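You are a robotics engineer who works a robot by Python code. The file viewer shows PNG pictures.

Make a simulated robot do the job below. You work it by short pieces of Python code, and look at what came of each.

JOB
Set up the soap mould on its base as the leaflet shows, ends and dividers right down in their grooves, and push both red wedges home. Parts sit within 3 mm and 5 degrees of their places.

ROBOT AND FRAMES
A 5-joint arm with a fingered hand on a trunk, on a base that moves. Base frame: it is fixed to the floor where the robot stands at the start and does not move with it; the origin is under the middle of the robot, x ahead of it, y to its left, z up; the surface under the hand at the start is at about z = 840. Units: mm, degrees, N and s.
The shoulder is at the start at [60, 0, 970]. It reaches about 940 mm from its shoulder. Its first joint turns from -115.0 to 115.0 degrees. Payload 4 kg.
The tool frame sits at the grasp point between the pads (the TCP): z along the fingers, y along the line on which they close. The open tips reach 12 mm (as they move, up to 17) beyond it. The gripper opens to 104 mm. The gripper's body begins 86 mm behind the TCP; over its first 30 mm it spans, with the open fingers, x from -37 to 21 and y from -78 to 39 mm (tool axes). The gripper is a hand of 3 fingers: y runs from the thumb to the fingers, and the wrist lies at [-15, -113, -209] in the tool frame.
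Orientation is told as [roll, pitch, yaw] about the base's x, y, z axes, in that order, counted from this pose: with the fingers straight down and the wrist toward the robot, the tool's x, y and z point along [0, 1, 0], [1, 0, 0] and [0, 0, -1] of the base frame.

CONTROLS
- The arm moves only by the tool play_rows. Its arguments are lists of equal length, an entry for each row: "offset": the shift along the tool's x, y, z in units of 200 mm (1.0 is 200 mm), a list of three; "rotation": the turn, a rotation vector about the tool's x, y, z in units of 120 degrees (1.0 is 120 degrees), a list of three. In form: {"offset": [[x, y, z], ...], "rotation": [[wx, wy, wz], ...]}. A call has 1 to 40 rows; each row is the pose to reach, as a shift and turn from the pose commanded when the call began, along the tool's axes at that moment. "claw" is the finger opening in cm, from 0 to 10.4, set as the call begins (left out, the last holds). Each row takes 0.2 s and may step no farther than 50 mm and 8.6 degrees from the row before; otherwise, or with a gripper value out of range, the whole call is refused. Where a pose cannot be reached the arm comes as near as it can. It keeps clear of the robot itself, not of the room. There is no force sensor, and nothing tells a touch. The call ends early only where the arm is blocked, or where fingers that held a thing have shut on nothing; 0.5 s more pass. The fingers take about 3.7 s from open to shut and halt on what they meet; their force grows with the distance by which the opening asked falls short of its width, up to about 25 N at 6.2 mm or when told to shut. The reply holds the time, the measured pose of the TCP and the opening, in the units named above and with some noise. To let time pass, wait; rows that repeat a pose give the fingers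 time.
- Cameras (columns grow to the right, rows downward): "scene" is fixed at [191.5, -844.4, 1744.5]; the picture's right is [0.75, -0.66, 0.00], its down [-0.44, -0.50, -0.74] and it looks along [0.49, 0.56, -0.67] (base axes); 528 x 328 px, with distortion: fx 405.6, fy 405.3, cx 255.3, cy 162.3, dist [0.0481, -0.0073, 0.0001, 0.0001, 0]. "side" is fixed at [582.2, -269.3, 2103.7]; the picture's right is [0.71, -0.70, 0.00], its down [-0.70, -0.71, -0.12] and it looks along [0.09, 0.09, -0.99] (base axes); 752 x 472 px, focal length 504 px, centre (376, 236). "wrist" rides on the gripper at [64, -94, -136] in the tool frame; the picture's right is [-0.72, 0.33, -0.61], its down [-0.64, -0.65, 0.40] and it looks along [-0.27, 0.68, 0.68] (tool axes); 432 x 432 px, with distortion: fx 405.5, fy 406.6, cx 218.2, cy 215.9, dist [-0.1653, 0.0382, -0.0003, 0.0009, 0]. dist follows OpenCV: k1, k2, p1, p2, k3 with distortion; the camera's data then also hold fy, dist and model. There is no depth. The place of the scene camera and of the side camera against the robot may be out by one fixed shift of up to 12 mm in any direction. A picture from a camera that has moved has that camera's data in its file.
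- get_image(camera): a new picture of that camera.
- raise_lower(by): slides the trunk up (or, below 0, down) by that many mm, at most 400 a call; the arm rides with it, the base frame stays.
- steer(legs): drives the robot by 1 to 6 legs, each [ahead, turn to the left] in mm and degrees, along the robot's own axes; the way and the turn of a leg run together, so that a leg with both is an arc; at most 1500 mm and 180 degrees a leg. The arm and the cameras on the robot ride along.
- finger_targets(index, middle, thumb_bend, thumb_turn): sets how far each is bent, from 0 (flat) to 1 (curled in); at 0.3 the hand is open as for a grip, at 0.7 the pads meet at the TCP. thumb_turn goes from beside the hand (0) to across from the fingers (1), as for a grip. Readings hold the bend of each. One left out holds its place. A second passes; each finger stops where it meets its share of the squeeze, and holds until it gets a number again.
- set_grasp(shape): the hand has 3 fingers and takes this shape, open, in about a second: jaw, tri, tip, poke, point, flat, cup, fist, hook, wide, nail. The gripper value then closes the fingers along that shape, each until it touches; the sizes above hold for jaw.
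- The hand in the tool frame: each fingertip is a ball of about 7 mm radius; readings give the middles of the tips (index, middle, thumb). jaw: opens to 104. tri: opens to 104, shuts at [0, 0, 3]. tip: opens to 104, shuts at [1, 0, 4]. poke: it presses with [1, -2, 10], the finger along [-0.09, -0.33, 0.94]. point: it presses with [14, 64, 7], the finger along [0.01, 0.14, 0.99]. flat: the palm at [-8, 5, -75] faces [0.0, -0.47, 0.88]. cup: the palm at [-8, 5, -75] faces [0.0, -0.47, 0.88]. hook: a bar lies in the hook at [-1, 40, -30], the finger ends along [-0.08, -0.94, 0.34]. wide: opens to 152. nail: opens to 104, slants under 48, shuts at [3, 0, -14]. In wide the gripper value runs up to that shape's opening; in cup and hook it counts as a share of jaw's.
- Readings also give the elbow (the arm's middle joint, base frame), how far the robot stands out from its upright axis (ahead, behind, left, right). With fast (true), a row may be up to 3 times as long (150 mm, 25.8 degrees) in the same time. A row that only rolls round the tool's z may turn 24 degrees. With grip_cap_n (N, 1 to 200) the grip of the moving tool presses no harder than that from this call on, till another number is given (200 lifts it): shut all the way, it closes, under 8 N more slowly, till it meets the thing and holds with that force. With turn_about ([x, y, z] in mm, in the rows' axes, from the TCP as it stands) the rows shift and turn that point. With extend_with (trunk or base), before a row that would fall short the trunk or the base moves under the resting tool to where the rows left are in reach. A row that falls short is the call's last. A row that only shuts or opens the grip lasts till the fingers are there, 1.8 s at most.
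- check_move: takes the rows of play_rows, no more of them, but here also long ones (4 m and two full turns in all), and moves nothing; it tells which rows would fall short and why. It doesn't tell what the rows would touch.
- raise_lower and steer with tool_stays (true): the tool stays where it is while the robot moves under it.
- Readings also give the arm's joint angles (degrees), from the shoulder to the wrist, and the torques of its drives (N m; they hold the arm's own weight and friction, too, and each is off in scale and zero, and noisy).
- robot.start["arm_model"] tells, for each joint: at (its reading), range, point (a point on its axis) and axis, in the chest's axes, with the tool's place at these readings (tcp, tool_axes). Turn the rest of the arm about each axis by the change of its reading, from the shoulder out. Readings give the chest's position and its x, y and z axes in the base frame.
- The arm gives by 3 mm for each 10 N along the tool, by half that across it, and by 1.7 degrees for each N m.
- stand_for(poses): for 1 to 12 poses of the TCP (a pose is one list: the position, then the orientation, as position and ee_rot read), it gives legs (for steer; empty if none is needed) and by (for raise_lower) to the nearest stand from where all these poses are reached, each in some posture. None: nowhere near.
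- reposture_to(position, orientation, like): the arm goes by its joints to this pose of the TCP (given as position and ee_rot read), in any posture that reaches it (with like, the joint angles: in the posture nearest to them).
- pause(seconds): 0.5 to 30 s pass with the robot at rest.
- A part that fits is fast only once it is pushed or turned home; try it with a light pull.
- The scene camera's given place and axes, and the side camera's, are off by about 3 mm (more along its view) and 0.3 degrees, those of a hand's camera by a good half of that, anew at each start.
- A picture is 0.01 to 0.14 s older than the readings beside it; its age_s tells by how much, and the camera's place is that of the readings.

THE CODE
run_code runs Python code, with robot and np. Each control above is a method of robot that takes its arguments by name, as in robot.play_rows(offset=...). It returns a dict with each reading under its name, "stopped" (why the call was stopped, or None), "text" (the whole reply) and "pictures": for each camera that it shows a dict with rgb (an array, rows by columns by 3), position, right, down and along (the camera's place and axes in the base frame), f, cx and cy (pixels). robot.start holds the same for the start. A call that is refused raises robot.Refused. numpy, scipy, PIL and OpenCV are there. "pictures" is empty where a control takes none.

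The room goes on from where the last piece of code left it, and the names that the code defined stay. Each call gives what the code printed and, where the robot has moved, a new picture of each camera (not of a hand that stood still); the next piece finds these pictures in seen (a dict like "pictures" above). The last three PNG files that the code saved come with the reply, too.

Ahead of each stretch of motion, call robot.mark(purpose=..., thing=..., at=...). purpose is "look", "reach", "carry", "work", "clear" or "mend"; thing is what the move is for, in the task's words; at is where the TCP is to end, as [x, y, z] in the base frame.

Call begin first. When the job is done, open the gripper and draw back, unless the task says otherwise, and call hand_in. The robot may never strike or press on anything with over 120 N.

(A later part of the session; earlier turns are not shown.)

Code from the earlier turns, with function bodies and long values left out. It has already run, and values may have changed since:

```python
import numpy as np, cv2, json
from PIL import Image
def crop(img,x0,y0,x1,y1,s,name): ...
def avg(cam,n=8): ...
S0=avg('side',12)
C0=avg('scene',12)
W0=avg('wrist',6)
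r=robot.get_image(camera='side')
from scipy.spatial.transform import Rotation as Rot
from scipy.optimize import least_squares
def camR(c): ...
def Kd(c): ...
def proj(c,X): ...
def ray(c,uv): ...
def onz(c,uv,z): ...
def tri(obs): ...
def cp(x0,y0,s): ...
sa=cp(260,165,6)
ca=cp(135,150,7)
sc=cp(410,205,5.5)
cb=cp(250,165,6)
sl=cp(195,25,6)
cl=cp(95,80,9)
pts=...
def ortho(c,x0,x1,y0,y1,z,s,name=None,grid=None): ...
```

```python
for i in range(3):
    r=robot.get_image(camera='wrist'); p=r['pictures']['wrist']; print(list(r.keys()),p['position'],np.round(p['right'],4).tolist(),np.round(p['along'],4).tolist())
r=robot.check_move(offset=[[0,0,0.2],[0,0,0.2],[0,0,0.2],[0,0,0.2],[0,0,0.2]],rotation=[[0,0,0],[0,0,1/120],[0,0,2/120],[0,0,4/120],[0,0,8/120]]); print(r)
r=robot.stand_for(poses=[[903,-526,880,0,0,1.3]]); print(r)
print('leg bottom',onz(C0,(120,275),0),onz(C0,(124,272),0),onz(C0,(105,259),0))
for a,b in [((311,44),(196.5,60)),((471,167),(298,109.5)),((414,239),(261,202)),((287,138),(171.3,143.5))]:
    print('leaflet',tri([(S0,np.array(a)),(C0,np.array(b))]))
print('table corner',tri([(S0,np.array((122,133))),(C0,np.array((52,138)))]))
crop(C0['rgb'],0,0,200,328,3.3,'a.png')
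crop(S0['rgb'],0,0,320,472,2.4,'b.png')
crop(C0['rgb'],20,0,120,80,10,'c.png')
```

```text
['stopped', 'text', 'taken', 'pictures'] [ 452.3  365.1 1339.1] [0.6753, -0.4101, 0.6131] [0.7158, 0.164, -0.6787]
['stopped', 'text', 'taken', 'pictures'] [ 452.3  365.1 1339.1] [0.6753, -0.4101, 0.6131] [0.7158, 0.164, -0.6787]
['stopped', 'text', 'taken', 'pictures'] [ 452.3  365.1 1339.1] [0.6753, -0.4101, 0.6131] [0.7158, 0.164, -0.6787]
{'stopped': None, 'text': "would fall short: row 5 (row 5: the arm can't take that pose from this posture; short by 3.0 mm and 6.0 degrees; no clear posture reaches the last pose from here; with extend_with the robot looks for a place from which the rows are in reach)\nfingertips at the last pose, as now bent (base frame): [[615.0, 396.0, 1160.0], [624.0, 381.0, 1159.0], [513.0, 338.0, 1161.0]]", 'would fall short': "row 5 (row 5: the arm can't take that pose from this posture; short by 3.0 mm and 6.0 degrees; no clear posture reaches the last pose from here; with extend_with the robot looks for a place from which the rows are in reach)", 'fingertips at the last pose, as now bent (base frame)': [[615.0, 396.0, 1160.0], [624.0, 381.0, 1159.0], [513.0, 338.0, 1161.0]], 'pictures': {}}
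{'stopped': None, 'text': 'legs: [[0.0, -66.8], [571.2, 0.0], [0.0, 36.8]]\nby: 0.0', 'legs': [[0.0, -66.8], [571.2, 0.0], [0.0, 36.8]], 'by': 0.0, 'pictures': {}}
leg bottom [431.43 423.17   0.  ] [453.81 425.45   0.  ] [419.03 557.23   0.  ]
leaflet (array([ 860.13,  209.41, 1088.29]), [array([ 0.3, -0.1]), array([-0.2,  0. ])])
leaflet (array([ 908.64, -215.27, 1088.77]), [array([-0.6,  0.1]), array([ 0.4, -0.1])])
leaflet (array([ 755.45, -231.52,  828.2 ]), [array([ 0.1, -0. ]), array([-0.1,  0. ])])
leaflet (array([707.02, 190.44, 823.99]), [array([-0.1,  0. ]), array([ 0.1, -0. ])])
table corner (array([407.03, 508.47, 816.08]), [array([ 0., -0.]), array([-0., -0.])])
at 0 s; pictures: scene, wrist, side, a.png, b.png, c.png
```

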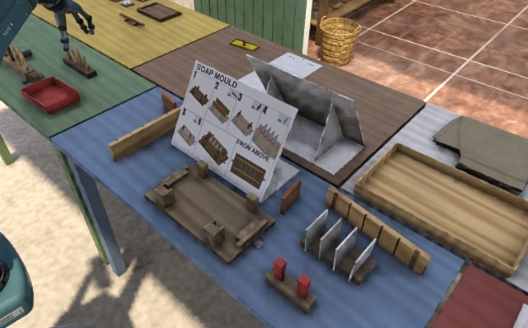

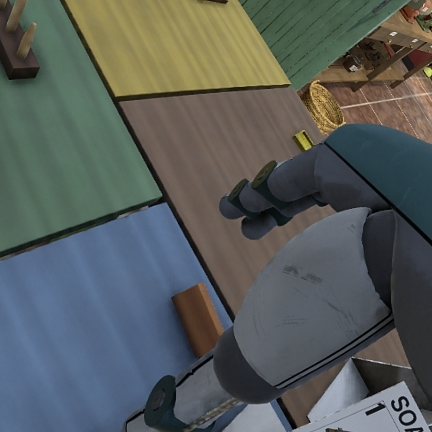

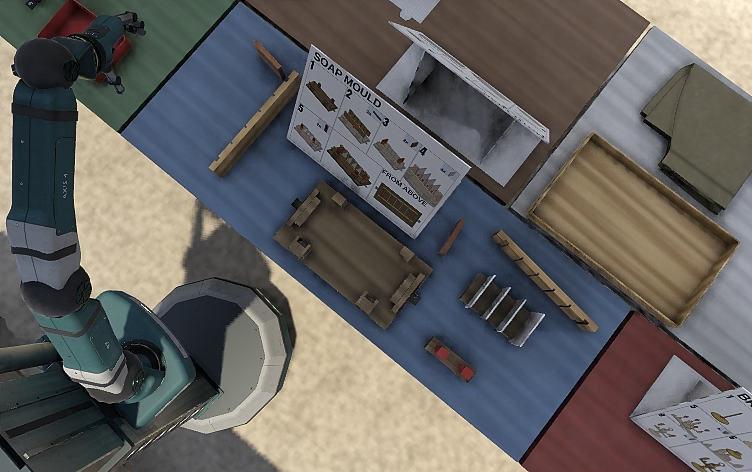

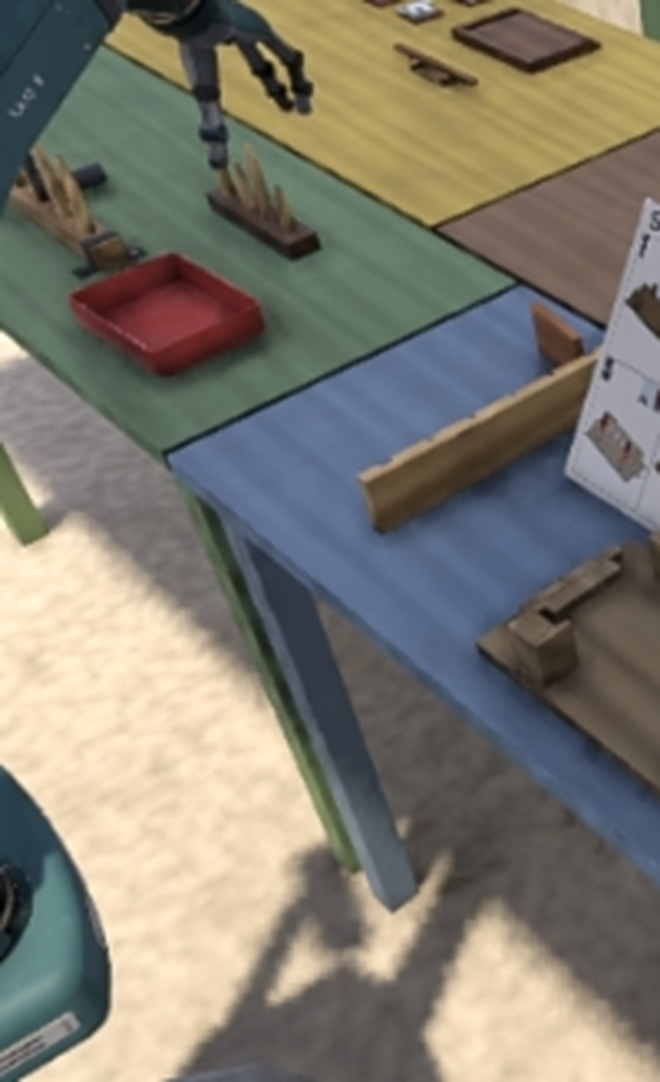

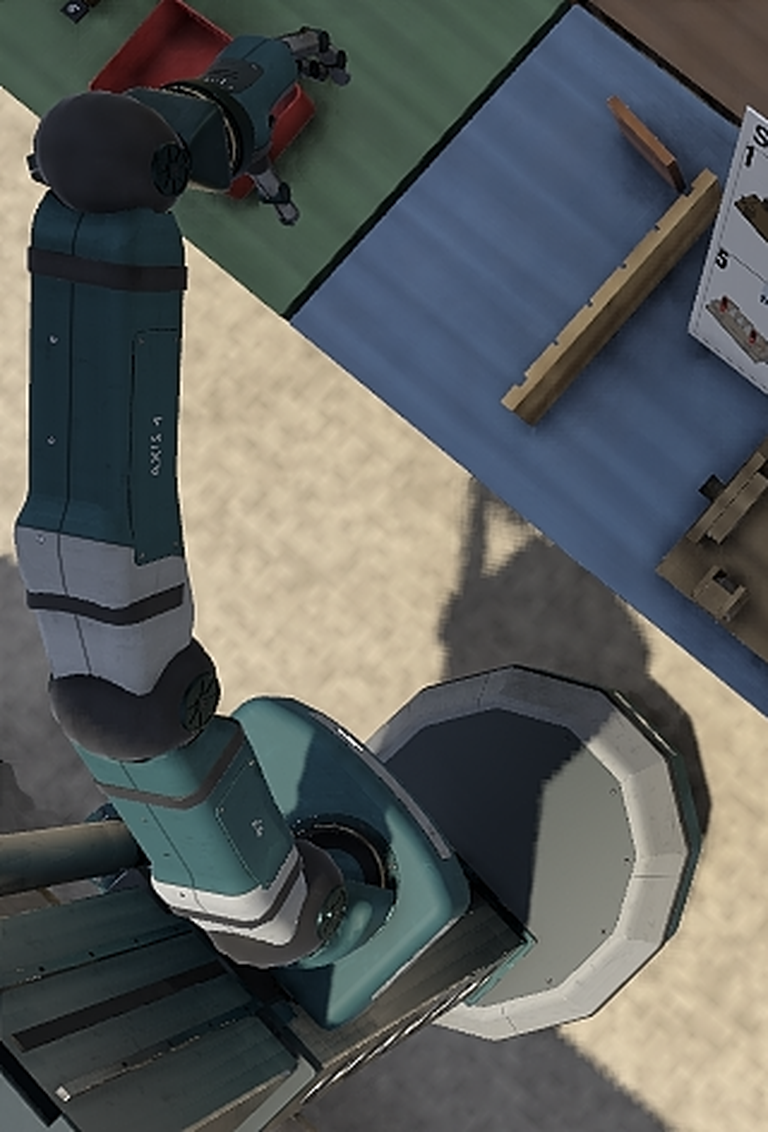

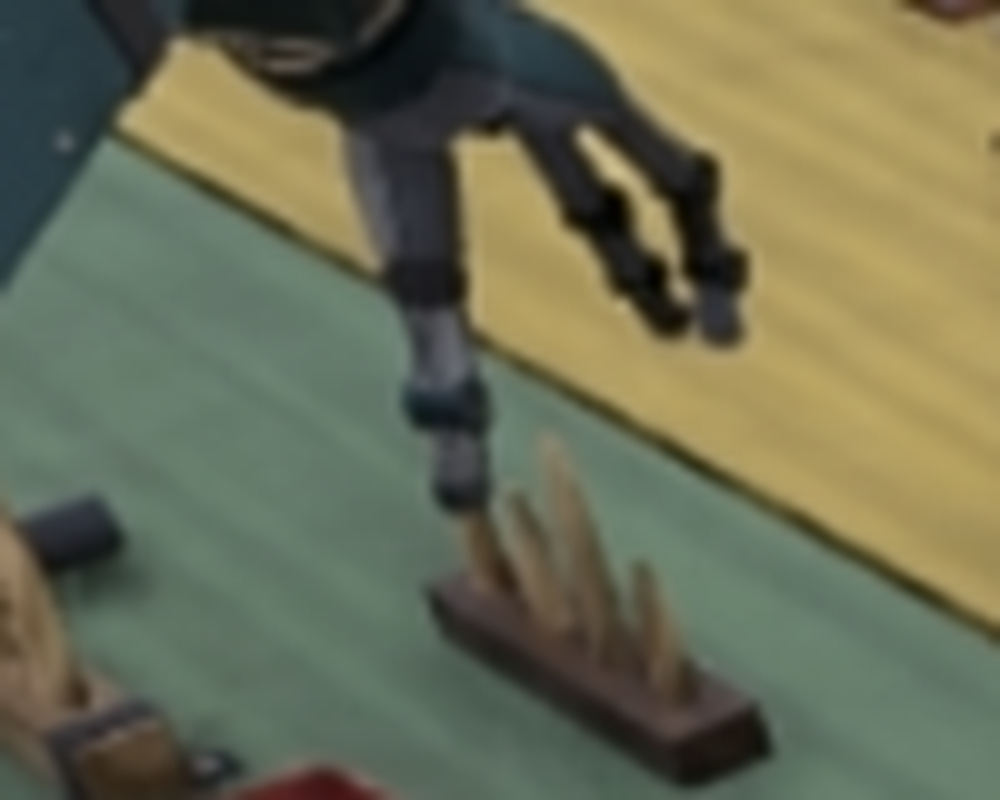

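```python
def Rz(a): return Rot.from_euler('z',a,degrees=True).as_matrix()
def Rx(a): return Rot.from_euler('x',a,degrees=True).as_matrix()
def Ry(a): return Rot.from_euler('y',a,degrees=True).as_matrix()
def plane_view(c,O,ex,ey,a0,a1,b0,b1,s,name=None,grid=None,gain=1.):
    # columns along ex (a0..a1), rows along ey (b1 top .. b0 bottom)
    a=a0+(np.arange(int((a1-a0)*s))+.5)/s; b=b1-(np.arange(int((b1-b0)*s))+.5)/s
    Bm,Am=np.meshgrid(b,a,indexing='ij'); X=np.array(O)+Am.reshape(-1,1)*np.array(ex)+Bm.reshape(-1,1)*np.array(ey)
    uv=proj(c,X)-0.5
    im=(gain*cv2.remap(np.asarray(c['rgb']).astype(np.float32),uv[:,0].reshape(Am.shape).astype(np.float32),uv[:,1].reshape(Am.shape).astype(np.float32),cv2.INTER_CUBIC)).clip(0,255).astype(np.uint8)
    if grid:
        ov=im.copy()
        for x in np.arange(np.ceil(b0/grid)*grid,b1,grid):
            r=int(round((b1-x)*s)); cv2.line(ov,(0,r),(im.shape[1],r),(255,255,0),1)
        for y in np.arange(np.ceil(a0/grid)*grid,a1,grid):
            r=int(round((y-a0)*s)); cv2.line(ov,(r,0),(r,im.shape[0]),(255,255,0),1)
        im=cv2.addWeighted(im,.75,ov,.25,0)
        for x in np.arange(np.ceil(b0/grid)*grid,b1,grid): cv2.putText(im,'%d'%x,(2,int((b1-x)*s)-2),0,0.4,(255,255,255),1)
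        for y in np.arange(np.ceil(a0/grid)*grid,a1,grid): cv2.putText(im,'%d'%y,(int((y-a0)*s)+2,12),0,0.35,(255,255,255),1)
    if name: Image.fromarray(im).save(name)
    return im
MO=np.array([618,-149,0.]); MY=6.4; MR=Rz(MY)
def M2B(p): return MO+np.array(p,float)@MR.T
def B2M(p): return (np.array(p,float)-MO)@MR
plane_view(S0,M2B([0,0,856]),-MR[:,1],MR[:,0],-200,200,-110,110,3.6,'a.png',20,1.8)
plane_view(S0,M2B([0,0,897]),-MR[:,1],MR[:,0],-200,200,-110,110,3.6,'b.png',20,1.8)
TL=np.array([860.13,209.41,1088.29]);TR=np.array([908.64,-215.27,1088.77]);BL=np.array([707.02,190.44,826]);
ex=(TR-TL)/np.linalg.norm(TR-TL); ey=(TL-BL)/np.linalg.norm(TL-BL)
plane_view(S0,BL,ex,ey,0,430,0,305,3.2,'c.png',None,1.5)
```

```text
at 0 s; pictures: a.png, b.png, c.png
```

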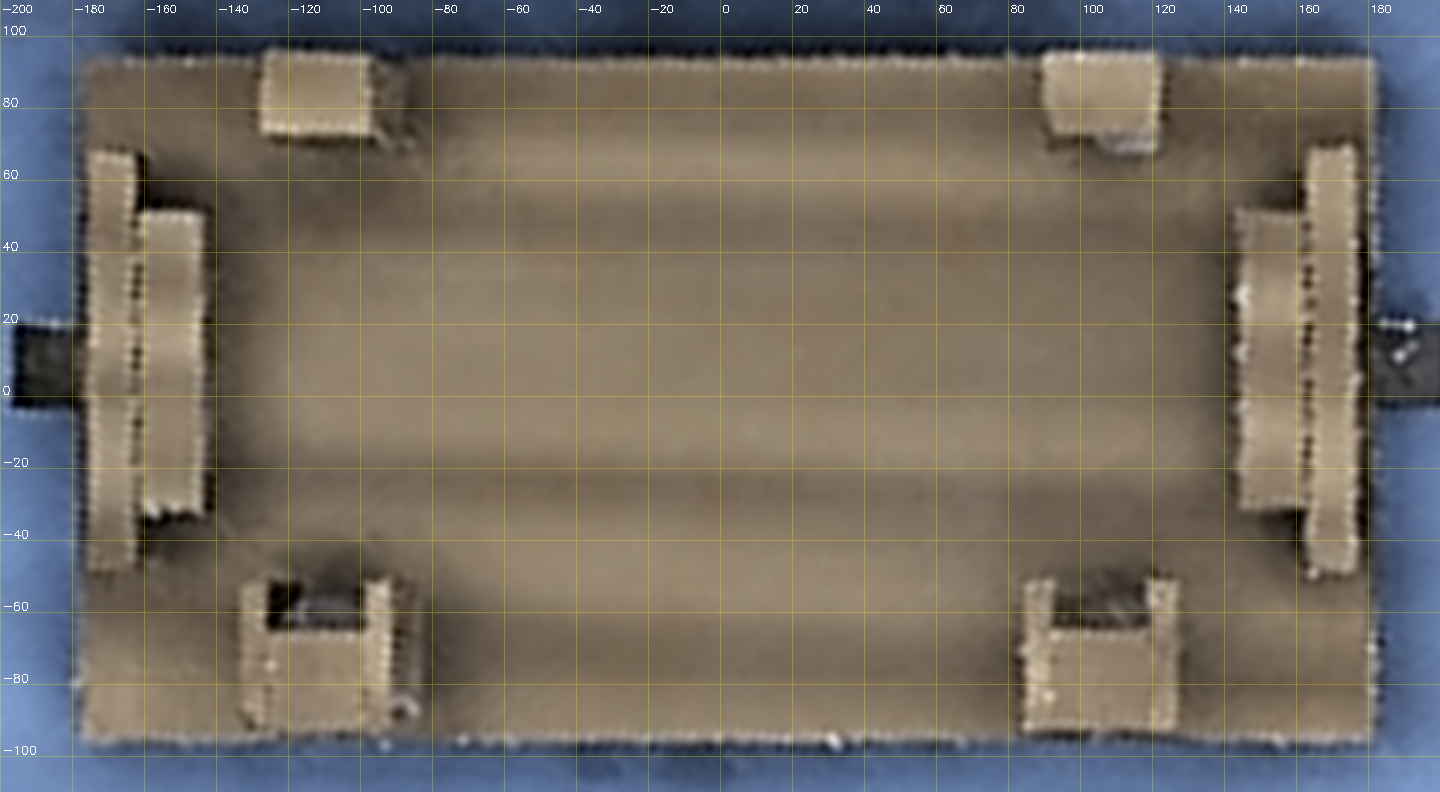

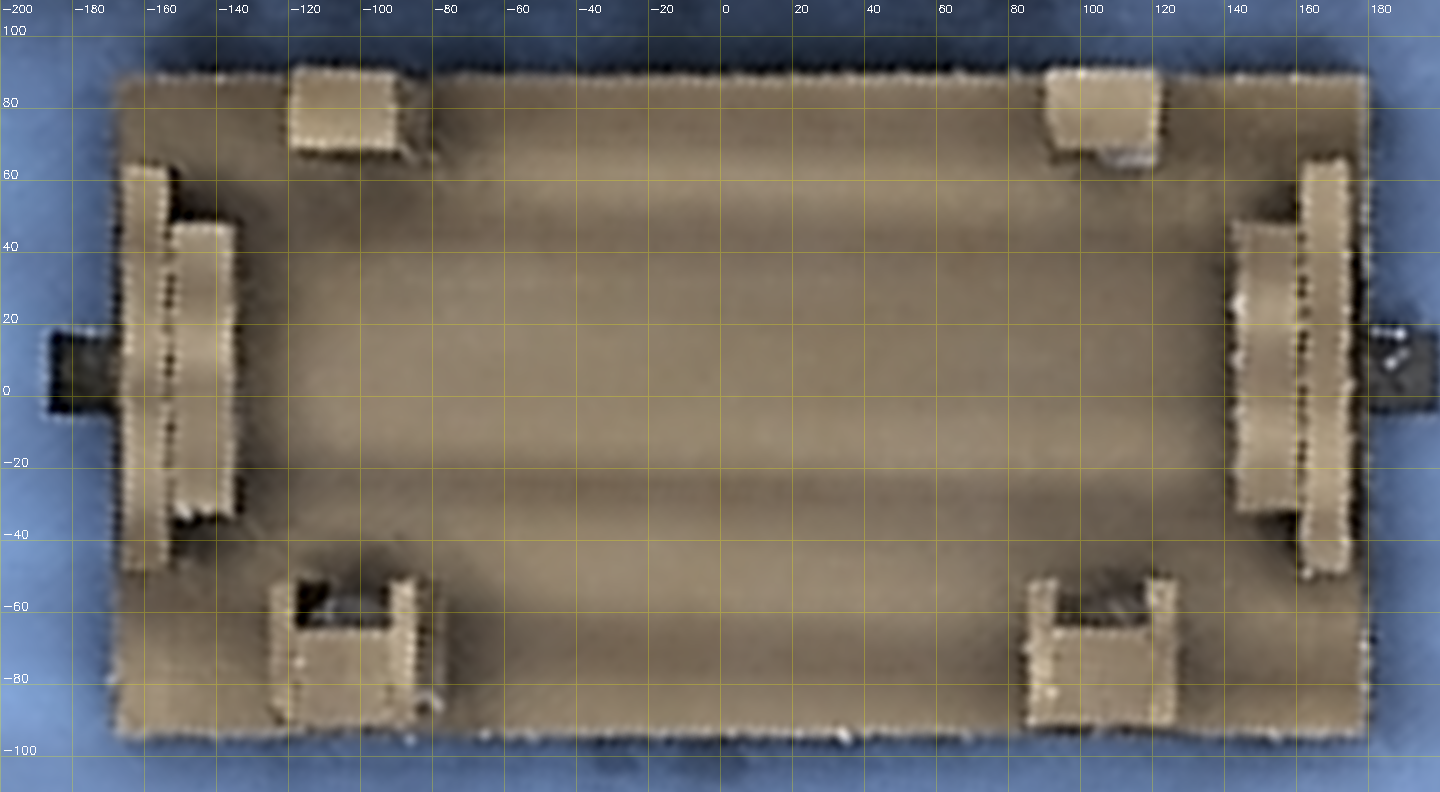

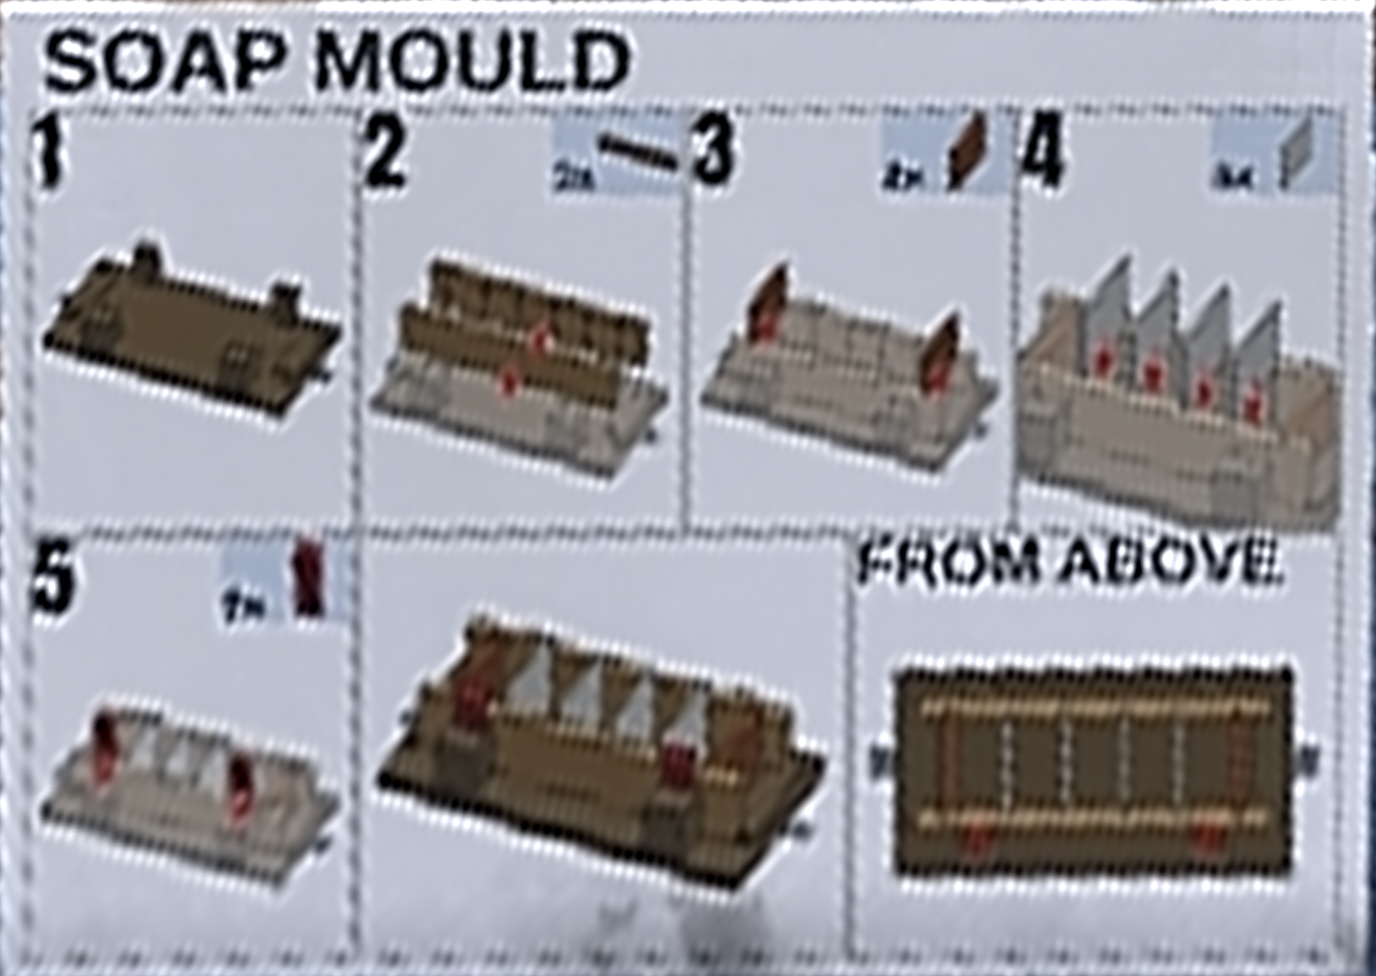

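```python
import time, copy
from scipy.ndimage import map_coordinates, gaussian_filter1d
R0=np.array([[0,1,0],[1,0,0],[0,0,-1.]]).T
am=robot.start['arm_model']; TA=np.array(am['tool_axes']); U_,_,V_=np.linalg.svd(TA); TA=U_@V_
AX=TA@np.array(am['axis'][6]); AX/=np.linalg.norm(AX); WR=TA@(np.array(am['point'][5])-np.array(am['tcp']))
print('roll axis',AX.round(4).tolist(),'wrist',WR)
def rpy2R(e): return Rot.from_euler('xyz',e,degrees=True).as_matrix()@R0
def R2rpy(R): return Rot.from_matrix(R@R0.T).as_euler('xyz',degrees=True)
Rc=camR(W0); print('cam axes in tool\n',(Rc@TA.T).round(4).tolist(), 'cam pos', TA@(W0['position']-np.array(am['tcp'])-[0,0,970]), TA@(W0['position']-np.array(robot.start['position'])))
# ---------- box model + edge fit
class Box:
    def __init__(s,name,R,t,lo,hi,taper=0.):
        s.name=name; lo=np.array(lo,float); hi=np.array(hi,float)
        c=np.array([[(hi if i else lo)[0],(hi if j else lo)[1],(hi if k else lo)[2]] for i in(0,1) for j in(0,1) for k in(0,1)])
        if taper: c[[0,2],0]+=taper
        s.V=c@R.T+t
FACES=[(0,1,3,2),(4,6,7,5),(0,4,5,1),(2,3,7,6),(0,2,6,4),(1,5,7,3)]
EDGES=[(0,1),(2,3),(4,5),(6,7),(0,2),(1,3),(4,6),(5,7),(0,4),(1,5),(2,6),(3,7)]
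def planes(b):
    N=[];D=[];c=b.V.mean(0)
    for f in FACES:
        n=np.cross(b.V[f[1]]-b.V[f[0]],b.V[f[3]]-b.V[f[0]]); n/=np.linalg.norm(n)
        if n@(b.V[f[0]]-c)<0:n=-n
        N.append(n);D.append(n@b.V[f[0]])
    return np.array(N),np.array(D)
def visible(o,X,PL,eps=0.15):
    vis=np.ones(len(X),bool); d=X-o
    for N,D in PL:
        num=(D-eps-N@o)[None,:]; den=d@N.T
        with np.errstate(divide='ignore',invalid='ignore'): t=num/den
        tin=np.where(den<0,t,-1e9).max(1); tout=np.where(den>0,t,1e9).min(1)
        vis&=~((tin<tout)&(tin<1)&(tout>0))
    return vis
Q=dict(zt=828.,mx=618.,my=-149.,myaw=6.4,bh=12.,bu=95.,bv=182.,ph=57.,pu0=68.5,pu1=91.,pv=105.5,pw=15.,sh=16.,iu0=-31.5,iu1=51.,iv=143.5,ov0=162.,ov1=176.,ou0=-49.,ou1=68.5,
       ku0=-91.,ku1=-51.,kum=-64.5,kw0=12.8,kw1=20.5,SL=161.,ST=8.,SH=62.,gd=7.,gp=52.,gw=3.,ge=132.5,gew=6.5,EW=49.,ET=5.,EH=62.,DW=49.,DT=2.,DH=82.,WW=12.,WT=11.,WH=90.,Wt=10.)
def setp(n,p,e):
    for k,v in zip(['x','y','z','r','p','w'],list(p)+list(e)): Q[n+'.'+k]=float(v)
# part frames: origin at top centre, x = normal (grooves on +x), y along the length
setp('A',[673,256,890],[0,0,95.5]); setp('B',[902,-526,890],[0,0,181.3]); setp('E1',[815.5,363,890],[0,0,-2.2]); setp('E2',[817,-298,890],[0,0,-77])
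for i,(x,y) in enumerate([(771,-433),(776,-481),(782,-526),(788.5,-578)]): setp('D%d'%(i+1),[x,y,915],[0,0,-83.5])
setp('W1',[603,-467,924],[0,0,6.4]); setp('W2',[610.7,-537,924],[0,0,6.4])
for c in('side','scene','wrist'): setp(c,[0,0,0],[0,0,0])
def getp(q,n): return np.array([q[n+'.x'],q[n+'.y'],q[n+'.z']]),Rot.from_euler('xyz',[q[n+'.r'],q[n+'.p'],q[n+'.w']],degrees=True).as_matrix()
def boxes(q,n):
    B=[]
    if n=='M':
        R=Rz(q['myaw']); t=np.array([q['mx'],q['my'],q['zt']+q['bh']])
        def add(u0,u1,v0,v1,z0,z1): B.append(Box(n,R,t,[u0,min(v0,v1),z0],[u1,max(v0,v1),z1]))
        add(-q['bu'],q['bu'],-q['bv'],q['bv'],-q['bh'],0)
        for s in(1,-1):
            add(q['pu0'],q['pu1'],s*q['pv']-q['pw'],s*q['pv']+q['pw'],0,q['ph'])
            add(q['iu0'],q['iu1'],s*q['iv'],s*q['ov0'],0,q['sh']); add(q['ou0'],q['ou1'],s*q['ov0'],s*q['ov1'],0,q['sh'])
            add(q['ku0'],q['kum'],s*q['pv']-q['kw0'],s*q['pv']+q['kw0'],0,q['ph'])
            for k in(1,-1): add(q['ku0'],q['ku1'],s*q['pv']+k*q['kw0'],s*q['pv']+k*q['kw1'],0,q['ph'])
        return B
    t,R=getp(q,n)
    if n in ONTABLE: t[2]=q['zt']+(q['SH'] if n[0] in'AB' else q['EH'])
    if n in ONBASE: t[2]=q['zt']+q['bh']+{'A':q['SH'],'B':q['SH'],'E':q['EH'],'D':q['DH']}[n[0]]
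    if n[0] in 'AB':
        B.append(Box(n,R,t,[-q['ST'],-q['SL'],-q['SH']],[q['ST']-q['gd'],q['SL'],0]))
        e=[-q['SL'],-q['ge']-q['gew'],-q['ge']+q['gew']]
        for k in(-1.5,-.5,.5,1.5): e+=[k*q['gp']-q['gw'],k*q['gp']+q['gw']]
        e+=[q['ge']-q['gew'],q['ge']+q['gew'],q['SL']]
        for i in range(0,len(e),2): B.append(Box(n,R,t,[q['ST']-q['gd'],e[i],-q['SH']],[q['ST'],e[i+1],0]))
    elif n[0]=='E': B.append(Box(n,R,t,[-q['ET'],-q['EW'],-q['EH']],[q['ET'],q['EW'],0]))
    elif n[0]=='D': B.append(Box(n,R,t,[-q['DT'],-q['DW'],-q['DH']],[q['DT'],q['DW'],0]))
    elif n[0]=='W': B.append(Box(n,R,t,[-q['WT'],-q['WW'],-q['WH']],[q['WT'],q['WW'],0],q['Wt']))
    return B
ONTABLE={'A','B','E1','E2'}; ONBASE=set()
def cal(c,q=None):
    q=q or Q; t,R=getp(q,c['cam']); Rc=camR(c); d=dict(c); d['position']=np.array(c['position'])+Rc.T@t
    d['right'],d['down'],d['along']=R.T@Rc; return d
S0['cam']='side';C0['cam']='scene';W0['cam']='wrist'
def samples(c,names,q,step=2.,occl=()):
    BB={n:boxes(q,n) for n in names}; allb=[b for n in names for b in BB[n]]; PL=[planes(b) for b in allb]; PO=PL+[planes(b) for b in occl]
    out=[]; o=np.array(c['position']); H,W=c['rgb'].shape[:2]; Rc=camR(c); k=0
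    for n in names:
        k0=k
        for bi,b in enumerate(BB[n]):
            for (i,j) in EDGES:
                z=(b.V[[i,j]]-o)@Rc[2]
                if z.max()<20: continue
                L=np.linalg.norm(b.V[i]-b.V[j])*c['f']/max(z.mean(),100); m=int(np.clip(L/step,1,200)); s=(np.arange(m)+.5)/m
                X=b.V[i]+s[:,None]*(b.V[j]-b.V[i]); Y=(X-o)@Rc.T; ok=(Y[:,2]>20)&(np.hypot(Y[:,0],Y[:,1])<1.0*Y[:,2])
                if not ok.any(): continue
                e=(b.V[j]-b.V[i]); e/=np.linalg.norm(e)
                # drop seams between flush boxes of one part
                fn=[PL[k][0][fi] for fi,f in enumerate(FACES) if i in f and j in f]; cnt=np.zeros(m,int)
                for s1,s2 in((1,1),(1,-1),(-1,1)):
                    Xp=X+0.3*(s1*fn[0]+s2*fn[1]); ins=np.zeros(m,bool)
                    for N,D in PL[k0:k0+len(BB[n])]: ins|=((Xp@N.T-D)<0).all(1)
                    cnt+=ins
                ok&=(cnt==0)|(cnt==2); 
                if not ok.any(): continue
                ok&=visible(o,X,PO); uv=proj(c,X); d=proj(c,X+0.5*e)-uv; ok&=(uv[:,0]>4)&(uv[:,0]<W-4)&(uv[:,1]>4)&(uv[:,1]<H-4)
                d/=np.linalg.norm(d,axis=1)[:,None]+1e-9
                for a in np.where(ok)[0]:
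                    if c.get('mask') is not None and c['mask'][int(uv[a,1]),int(uv[a,0])]: continue
                    out.append((n,bi,i,j,s[a],uv[a],np.array([-d[a,1],d[a,0]])))
            k+=1
    return out
def findedges(c,S,rng,thr=3.):
    if not S: return []
    uv=np.array([s[5] for s in S]); n=np.array([s[6] for s in S]); tt=np.c_[-n[:,1],n[:,0]]; ts=np.arange(-rng-1.5,rng+1.51,0.25)
    img=np.asarray(c['rgb'],float); pr=0
    for w in(-1,0,1):
        Pp=uv[:,None,:]+ts[None,:,None]*n[:,None,:]+w*tt[:,None,:]-0.5
        pr=pr+np.stack([map_coordinates(img[...,k],[Pp[...,1],Pp[...,0]],order=1,mode='nearest') for k in range(3)],-1)/3
    g=np.linalg.norm(gaussian_filter1d(pr,2.2,axis=1,order=1)*4,axis=2)/np.sqrt(3); out=[]
    for a,s in enumerate(S):
        ga=g[a]; pk=[k for k in range(5,len(ts)-5) if ga[k]>=ga[k-1] and ga[k]>ga[k+1] and ga[k]>thr]
        if not pk: continue
        k=max(pk,key=lambda k:ga[k]*np.exp(-.5*(ts[k]/rng)**2)); dd=0.5*(ga[k-1]-ga[k+1])/(ga[k-1]-2*ga[k]+ga[k+1])
        out.append(s[:5]+(uv[a]+n[a]*(ts[k]+.25*dd),n[a],min(1.,ga[k]/12.)))
    return out
def fit(views,free,rngs=(2.5,1.5,1.),extra=None,verbose=True,prior0=None):
    # views: (picture, part names); free: {name: prior sigma}
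    keys=list(free); sig=np.array([free[k] for k in keys]); xp=np.array([(prior0 or {}).get(k,Q[k]) for k in keys])
    for rng in rngs:
        data=[]
        for c,names in views:
            wr=c['cam']=='wrist'; E=findedges(c,samples(cal(c),names,Q,4. if wr else 2.,c.get('occl',())),rng*(1.6 if wr else 1))
            if E: data.append((c,names,E))
        alln=sorted({n for _,names,_ in data for n in names}); off={};k=0
        for n in alln: off[n]=k; k+=len(boxes(Q,n))
        D2=[(c,np.array([(off[e[0]]+e[1])*8+e[2] for e in E]),np.array([(off[e[0]]+e[1])*8+e[3] for e in E]),np.array([e[4] for e in E])[:,None],np.array([e[5] for e in E]),np.array([e[6] for e in E]),np.array([e[7] for e in E])) for c,_,E in data]
        def res(x,split=False):
            q=dict(Q); q.update(zip(keys,x)); V=np.vstack([b.V for n in alln for b in boxes(q,n)]); r=[]
            for c,I,J,s,uv,nn,w in D2:
                e=((proj(cal(c,q),V[I]*(1-s)+V[J]*s)-uv)*nn).sum(1)
                r.append(e if split else w*np.sign(e)*np.sqrt(np.log1p((e/.45)**2))*.45/.7)
            if split: return r
            r.append((x-xp)/sig)
            if extra: r.append(extra(q))
            return np.concatenate(r)
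        x0=np.array([Q[k] for k in keys]); sol=least_squares(lambda d:res(x0+d-1),np.ones(len(x0)),diff_step=1e-3,max_nfev=12); x=x0+sol.x-1
        Q.update(zip(keys,map(float,x)))
    if verbose:
        sd=np.sqrt(np.diag(np.linalg.inv(sol.jac.T@sol.jac)))
        print(' '.join('%s=%.2f(%.2f)'%(k,Q[k],s) for k,s in zip(keys,sd))); print('n,med|r|',[(len(r),round(float(np.median(abs(r))),2)) for r in res(x,True)])
def overlay(c,names,box=None,s=3,name=None,gain=1.,pts=None):
    H,W=c['rgb'].shape[:2]; x0,y0,x1,y1=box or (0,0,W,H)
    im=np.array(Image.fromarray((np.asarray(c['rgb'])*gain).clip(0,255).astype(np.uint8)).crop((x0,y0,x1,y1)).resize((int((x1-x0)*s),int((y1-y0)*s)),Image.BICUBIC))
    for e in samples(cal(c),names,Q,6./s,c.get('occl',())):
        p=(e[5]-[x0,y0])*s-.5; cv2.circle(im,(int(p[0]*16),int(p[1]*16)),8,(0,255,0),-1,cv2.LINE_AA,4)
    if pts is not None:
        for p in (proj(cal(c),pts)-[x0,y0])*s: cv2.drawMarker(im,(int(p[0]),int(p[1])),(255,0,255),0,9,1)
    if name: Image.fromarray(im).save(name)
    return im
def fr(n,keys,s,sr=None): return {n+'.'+k:(s if k in'xyz' else (sr or s)) for k in keys}
MOULD={k:3. for k in 'zt mx my myaw bh bu bv ph pu0 pu1 pv pw sh iu0 iu1 iv ov0 ov1 ou0 ou1 ku0 ku1 kum kw0 kw1'.split()}
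free={**MOULD,**{k:2. for k in 'SL ST SH gp ge EW ET EH'.split()},**fr('scene','xyzrpw',3,.3)}
for n in('A','B','E1','E2'): free.update(fr(n,'xyw',5))
t0=time.time(); N0=['M','A','B','E1','E2']
fit([(S0,N0),(C0,N0)],free,(2,1.2,1)); print(time.time()-t0)
overlay(S0,N0+['D1','D2','D3','D4','W1','W2'],(260,165,610,395),4,'a.png',1.5); overlay(C0,N0+['D1','D2','D3','D4','W1','W2'],(100,80,440,320),4,'b.png',1.3)
```

```text
roll axis [-0.0, 0.6018, 0.7986] wrist [ -15.12 -113.43 -209.23]
cam axes in tool
 [[-0.7197, 0.3259, -0.6131], [-0.6401, -0.6535, 0.404], [-0.269, 0.6832, 0.6789]] cam pos [  64.78  -93.18 -136.01] [  64.39  -93.32 -137.41]
zt=829.14(2.32) mx=617.49(0.17) my=-150.11(0.25) myaw=6.45(0.04) bh=16.00(0.60) bu=95.93(0.23) bv=181.63(0.42) ph=55.74(0.64) pu0=69.17(0.40) pu1=90.64(0.45) pv=105.29(0.25) pw=15.19(0.27) sh=13.98(0.60) iu0=-31.20(0.49) iu1=51.56(0.65) iv=143.71(0.35) ov0=162.41(0.48) ov1=175.71(0.39) ou0=-48.10(0.64) ou1=68.32(0.76) ku0=-90.55(0.41) ku1=-51.02(0.28) kum=-64.29(0.35) kw0=13.59(0.35) kw1=20.14(0.26) SL=161.46(0.38) ST=8.14(0.10) SH=67.82(0.49) gp=52.38(0.16) ge=131.27(0.32) EW=47.47(0.55) ET=5.88(0.15) EH=67.29(0.84) scene.x=-2.14(1.53) scene.y=1.94(1.98) scene.z=-2.24(0.79) scene.r=0.21(0.09) scene.p=0.10(0.07) scene.w=0.07(0.05) A.x=673.37(0.33) A.y=254.36(0.98) A.w=96.14(0.09) B.x=902.55(0.61) B.y=-526.55(0.50) B.w=179.24(0.06) E1.x=813.86(0.51) E1.y=357.97(1.41) E1.w=-2.06(0.38) E2.x=816.01(0.78) E2.y=-296.26(0.27) E2.w=-76.45(0.35)
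n,med|r| [(1647, 0.14), (1314, 0.16)]
2.627678871154785
at 0 s; pictures: a.png, b.png
```

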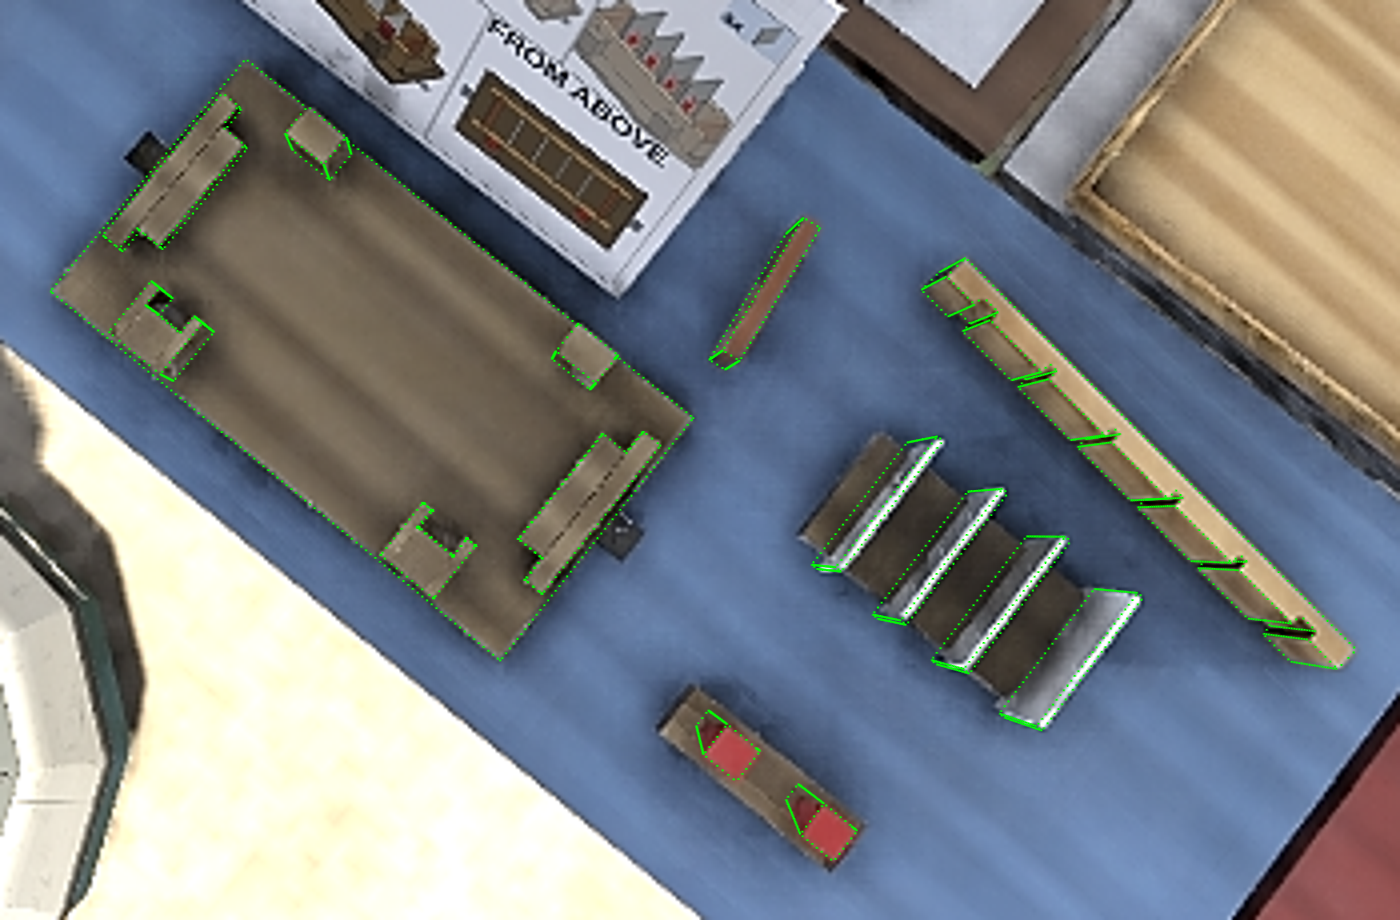

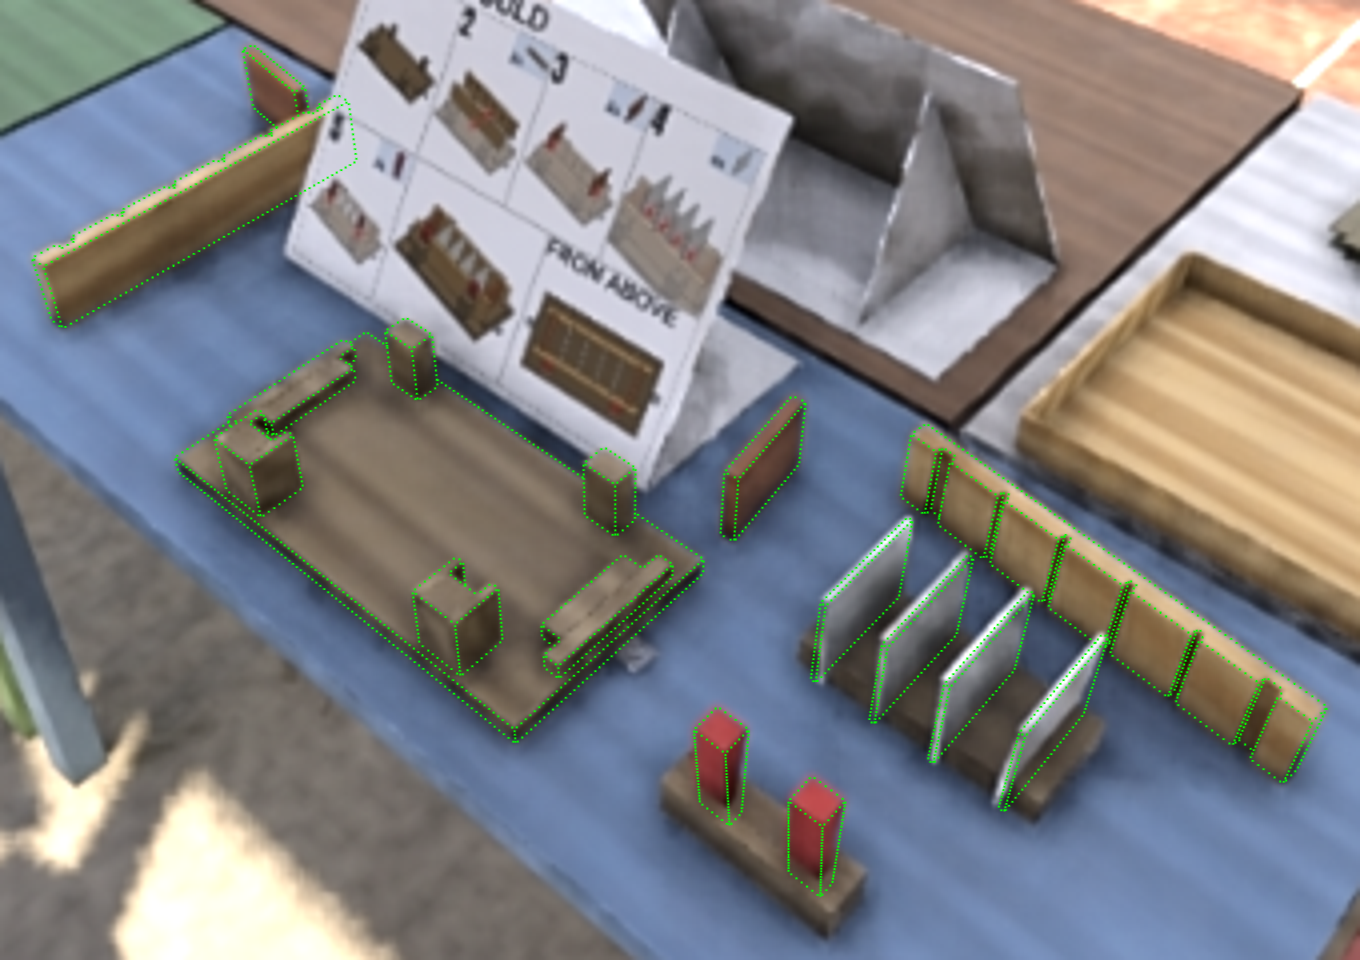

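```python
CAMT=np.array([64.4,-93.6,-136.]); CAMR=camR(W0)@TA.T
class St: pass
st=St(); LOG=[]
def unit(v): v=np.array(v,float); return v/np.linalg.norm(v)
def tool_from_cam(c):
    R=camR(c).T@CAMR; return np.array(c['position'])-R@CAMT,R
def update(r,show=True):
    st.r=r; w=robot.get_image(camera='wrist')['pictures']['wrist']
    st.pr=np.array(r['position'],float); st.Rr=rpy2R(r['ee_rot']); st.pc,st.Rc=tool_from_cam(w)
    st.p=(st.pr+st.pc)/2; st.R=Rot.from_matrix([st.Rr,st.Rc]).mean().as_matrix()
    x,y,h=r['robot x, y, heading']; ch=np.array(r['chest position']); ca_=np.array(r['chest axes']); st.h=np.degrees(np.arctan2(ca_[0,1],ca_[0,0]))
    st.base=(np.array([x,y])+ch[:2])/2; S=np.r_[st.base+60*ca_[0,:2],ch[2]]
    a=st.R@AX; n=unit([-a[1],a[0],0]); Wp=st.p+st.R@WR; e=n@(Wp-S); st.S=S+n*e; st.tips=np.array(r['fingertips'])
    LOG.append((r,w))
    if show:
        print('t',r['time'],'stopped',r['stopped'],'| p',st.pr,'cam-p',st.pc,'M',B2M(st.p),'rpy',r['ee_rot'],R2rpy(st.Rc),'grip',r['grip_width'])
        print('  base M',B2M(np.r_[st.base,0])[:2],'h %.2f'%(st.h-MY),'S',B2M(st.S),'e %.1f'%e,'q',r['joint angles'],'tq',r['joint torques'],'out',r['stands out'],'tips',r['fingertips'])
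        ex=[k for k in r if k not in robot.start]
        if ex: print('  ',{k:r[k] for k in ex})
def Rarm(az,b,g): return Rz(az)@Ry(-b)@R0@Rot.from_rotvec(np.radians(g)*AX).as_matrix()
def decomp(R,azhint=None):
    a=R@AX; az=np.degrees(np.arctan2(a[1],a[0])); el=np.degrees(np.arctan2(np.hypot(a[0],a[1]),-a[2]))
    b=el-np.degrees(np.arctan2(AX[1],AX[2])); g=np.degrees(Rot.from_matrix((Rz(az)@Ry(-b)@R0).T@R).as_rotvec()@AX); return az,b,g
def azim(p,b,g,S=None):
    S=st.S if S is None else S; w=Rarm(0,b,g)@WR; d=np.array(p)-S
    return np.degrees(np.arctan2(d[1],d[0])+np.arcsin(w[1]/np.hypot(d[0],d[1])))
def feas(p,b,g,S=None): return Rarm(azim(p,b,g,S),b,g)
def Rgrasp(yaw,phi,th=0): return Rz(yaw)@R0@Ry(phi)@Rx(th)
def wrap(a): return (a+180)%360-180
def yawerr(p,R,S=None):
    az,b,g=decomp(R); return wrap(azim(p,b,g,S)-az)
from scipy.optimize import brentq
def lean_for(p,yaw,S=None,th=0): return brentq(lambda f:yawerr(p,Rgrasp(yaw,f,th),S),-70,70)
def reach(p,R,S=None): return np.linalg.norm(p+R@WR-(st.S if S is None else S))
def path(way,vmax=38.,acc=14.,vend=4.,rad=60.,start=None):
    # way: list of (p,b,g); rounded corners, smooth speed; returns rows (p,b,g)
    p0,Rs=start or st.cmd; _,b,g=decomp(Rs); K=np.array([1,1,1,6,6.])
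    Pw=np.array([np.r_[p0,b,g]]+[np.r_[w[0],w[1],w[2]] for w in way])*K; pts=[Pw[0]]
    for i in range(1,len(Pw)-1):
        d0=Pw[i-1]-Pw[i]; d1=Pw[i+1]-Pw[i]; r=way[i-1][3] if len(way[i-1])>3 else rad
        a=Pw[i]+unit(d0)*min(r,np.linalg.norm(d0)*.5); c=Pw[i]+unit(d1)*min(r,np.linalg.norm(d1)*.5)
        pts+=[(1-t)**2*a+2*t*(1-t)*Pw[i]+t*t*c for t in np.linspace(0,1,12)]
    pts=np.array(pts+[Pw[-1]]); s=np.r_[0,np.cumsum(np.linalg.norm(np.diff(pts,axis=0),axis=1))]; L=max(s[-1],1e-6)
    ss=np.linspace(0,L,400); v=np.minimum(vmax,np.minimum(np.sqrt(vend**2+2*acc*ss),np.sqrt(vend**2+1.2*acc*(L-ss))))
    T=np.r_[0,np.cumsum(np.diff(ss)/((v[1:]+v[:-1])/2))]; n=max(1,int(np.ceil(T[-1]))); sk=np.interp(np.linspace(0,T[-1],n+1)[1:],T,ss)
    return np.stack([np.interp(sk,s,pts[:,k]) for k in range(5)],1)/K
def poses(rows,S=None): return [(r[:3],feas(r[:3],r[3],r[4],S)) for r in rows]
def torows(PS):
    p0,Rs=st.cmd
    return dict(offset=[(Rs.T@(p-p0)/200).tolist() for p,R in PS],rotation=[(Rot.from_matrix(Rs.T@R).as_rotvec(degrees=True)/120).tolist() for p,R in PS])
def check(PS): return robot.check_move(**torows(PS))['would fall short']
def play(PS,show=True,**kw):
    r=robot.play_rows(**torows(PS),**kw); st.cmd=(np.array(PS[-1][0],float),PS[-1][1]); update(r,show)
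    if show: print('  meas-cmd (M)',(st.p-st.cmd[0])@MR,'rot',Rot.from_matrix(st.R@st.cmd[1].T).as_rotvec(degrees=True)@MR)
    if r['stopped']: st.cmd=(st.p,st.R); print(r['text']); raise RuntimeError(r['stopped'])
    return r
def steer(legs,**kw):
    r=robot.steer(legs=[[float(a),float(b)] for a,b in legs],**kw); update(r); st.cmd=(st.p,st.R)
    if r['stopped']: print(r['text']); raise RuntimeError(r['stopped'])
def sim_legs(legs,base=None,h=None):
    b=np.array(st.base if base is None else base,float); h=np.radians(st.h if h is None else h)
    for d,t in legs:
        t=np.radians(t); c=d if abs(t)<1e-9 else 2*d/t*np.sin(t/2); b=b+c*np.array([np.cos(h+t/2),np.sin(h+t/2)]); h+=t
    return b,np.degrees(h),np.r_[b+60*np.array([np.cos(h),np.sin(h)]),st.S[2]]
def snap(n=4):
    out=[]
    for cam in('side','scene','wrist'):
        c=avg(cam,n); c['cam']=cam; c['tool']=(st.p.copy(),st.R.copy()); c['tips']=st.tips.copy(); out.append(c)
    return out
update(robot.start); st.cmd=(st.p,st.R)
T=st.p+st.tips@st.R.T
a=overlay(S0,[],(90,0,160,110),9,None,1.5,T); b=overlay(C0,[],(40,0,110,110),9,None,1.5,T); Image.fromarray(np.hstack([a,b])).save('a.png')
overlay(W0,['E1','A'],None,2.5,'b.png',1.2,T)
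for legs in([[260,-80.5]],[[240,-80.5]]):
    b,h,S=sim_legs(legs); pB=np.array([902.5,-526.5,877]); f=lean_for(pB,-0.76,S); print(B2M(np.r_[b,0]),h-MY,B2M(S),'lean',f,'reach',reach(pB,Rgrasp(-.76,f),S),decomp(Rgrasp(-.76,f)))
```

```text
t 0.0 stopped None | p [ 565.7  364.7 1201.7] cam-p [ 565.93  364.85 1203.11] M [   5.41  516.39 1202.41] rpy [-0.1, 0.0, 34.3] [ 0.01 -0.02 34.38] grip 103.6
  base M [-597.05  216.35] h -6.40 S [-538.46  211.61  969.5 ] e 2.2 q [-34.4, 27.6, 0.0, 41.9, 0.0, 73.4, 0.0] tq [0.83, -16.15, 0.19, -5.76, 0.25, -0.51, 0.08] out [640.0, 286.0, 413.0, 326.0] tips [[5.5, 58.5, 2.3], [-11.4, 59.4, 4.5], [0.1, -59.0, 1.5]]
[-432.9    42.46    0.  ] -86.9 [-429.65  -17.45  969.5 ] lean -18.382452094927444 reach 659.9942865275709 (np.float64(-23.470069187147537), np.float64(3.722442883693681), np.float64(-28.907763520654473))
[-445.53   55.83    0.  ] -86.9 [-442.28   -4.08  969.5 ] lean -18.720375702887615 reach 676.8688647445174 (np.float64(-23.830878238900713), np.float64(3.8538862692843594), np.float64(-29.38431141462995))
at 0 s; pictures: a.png, b.png
```

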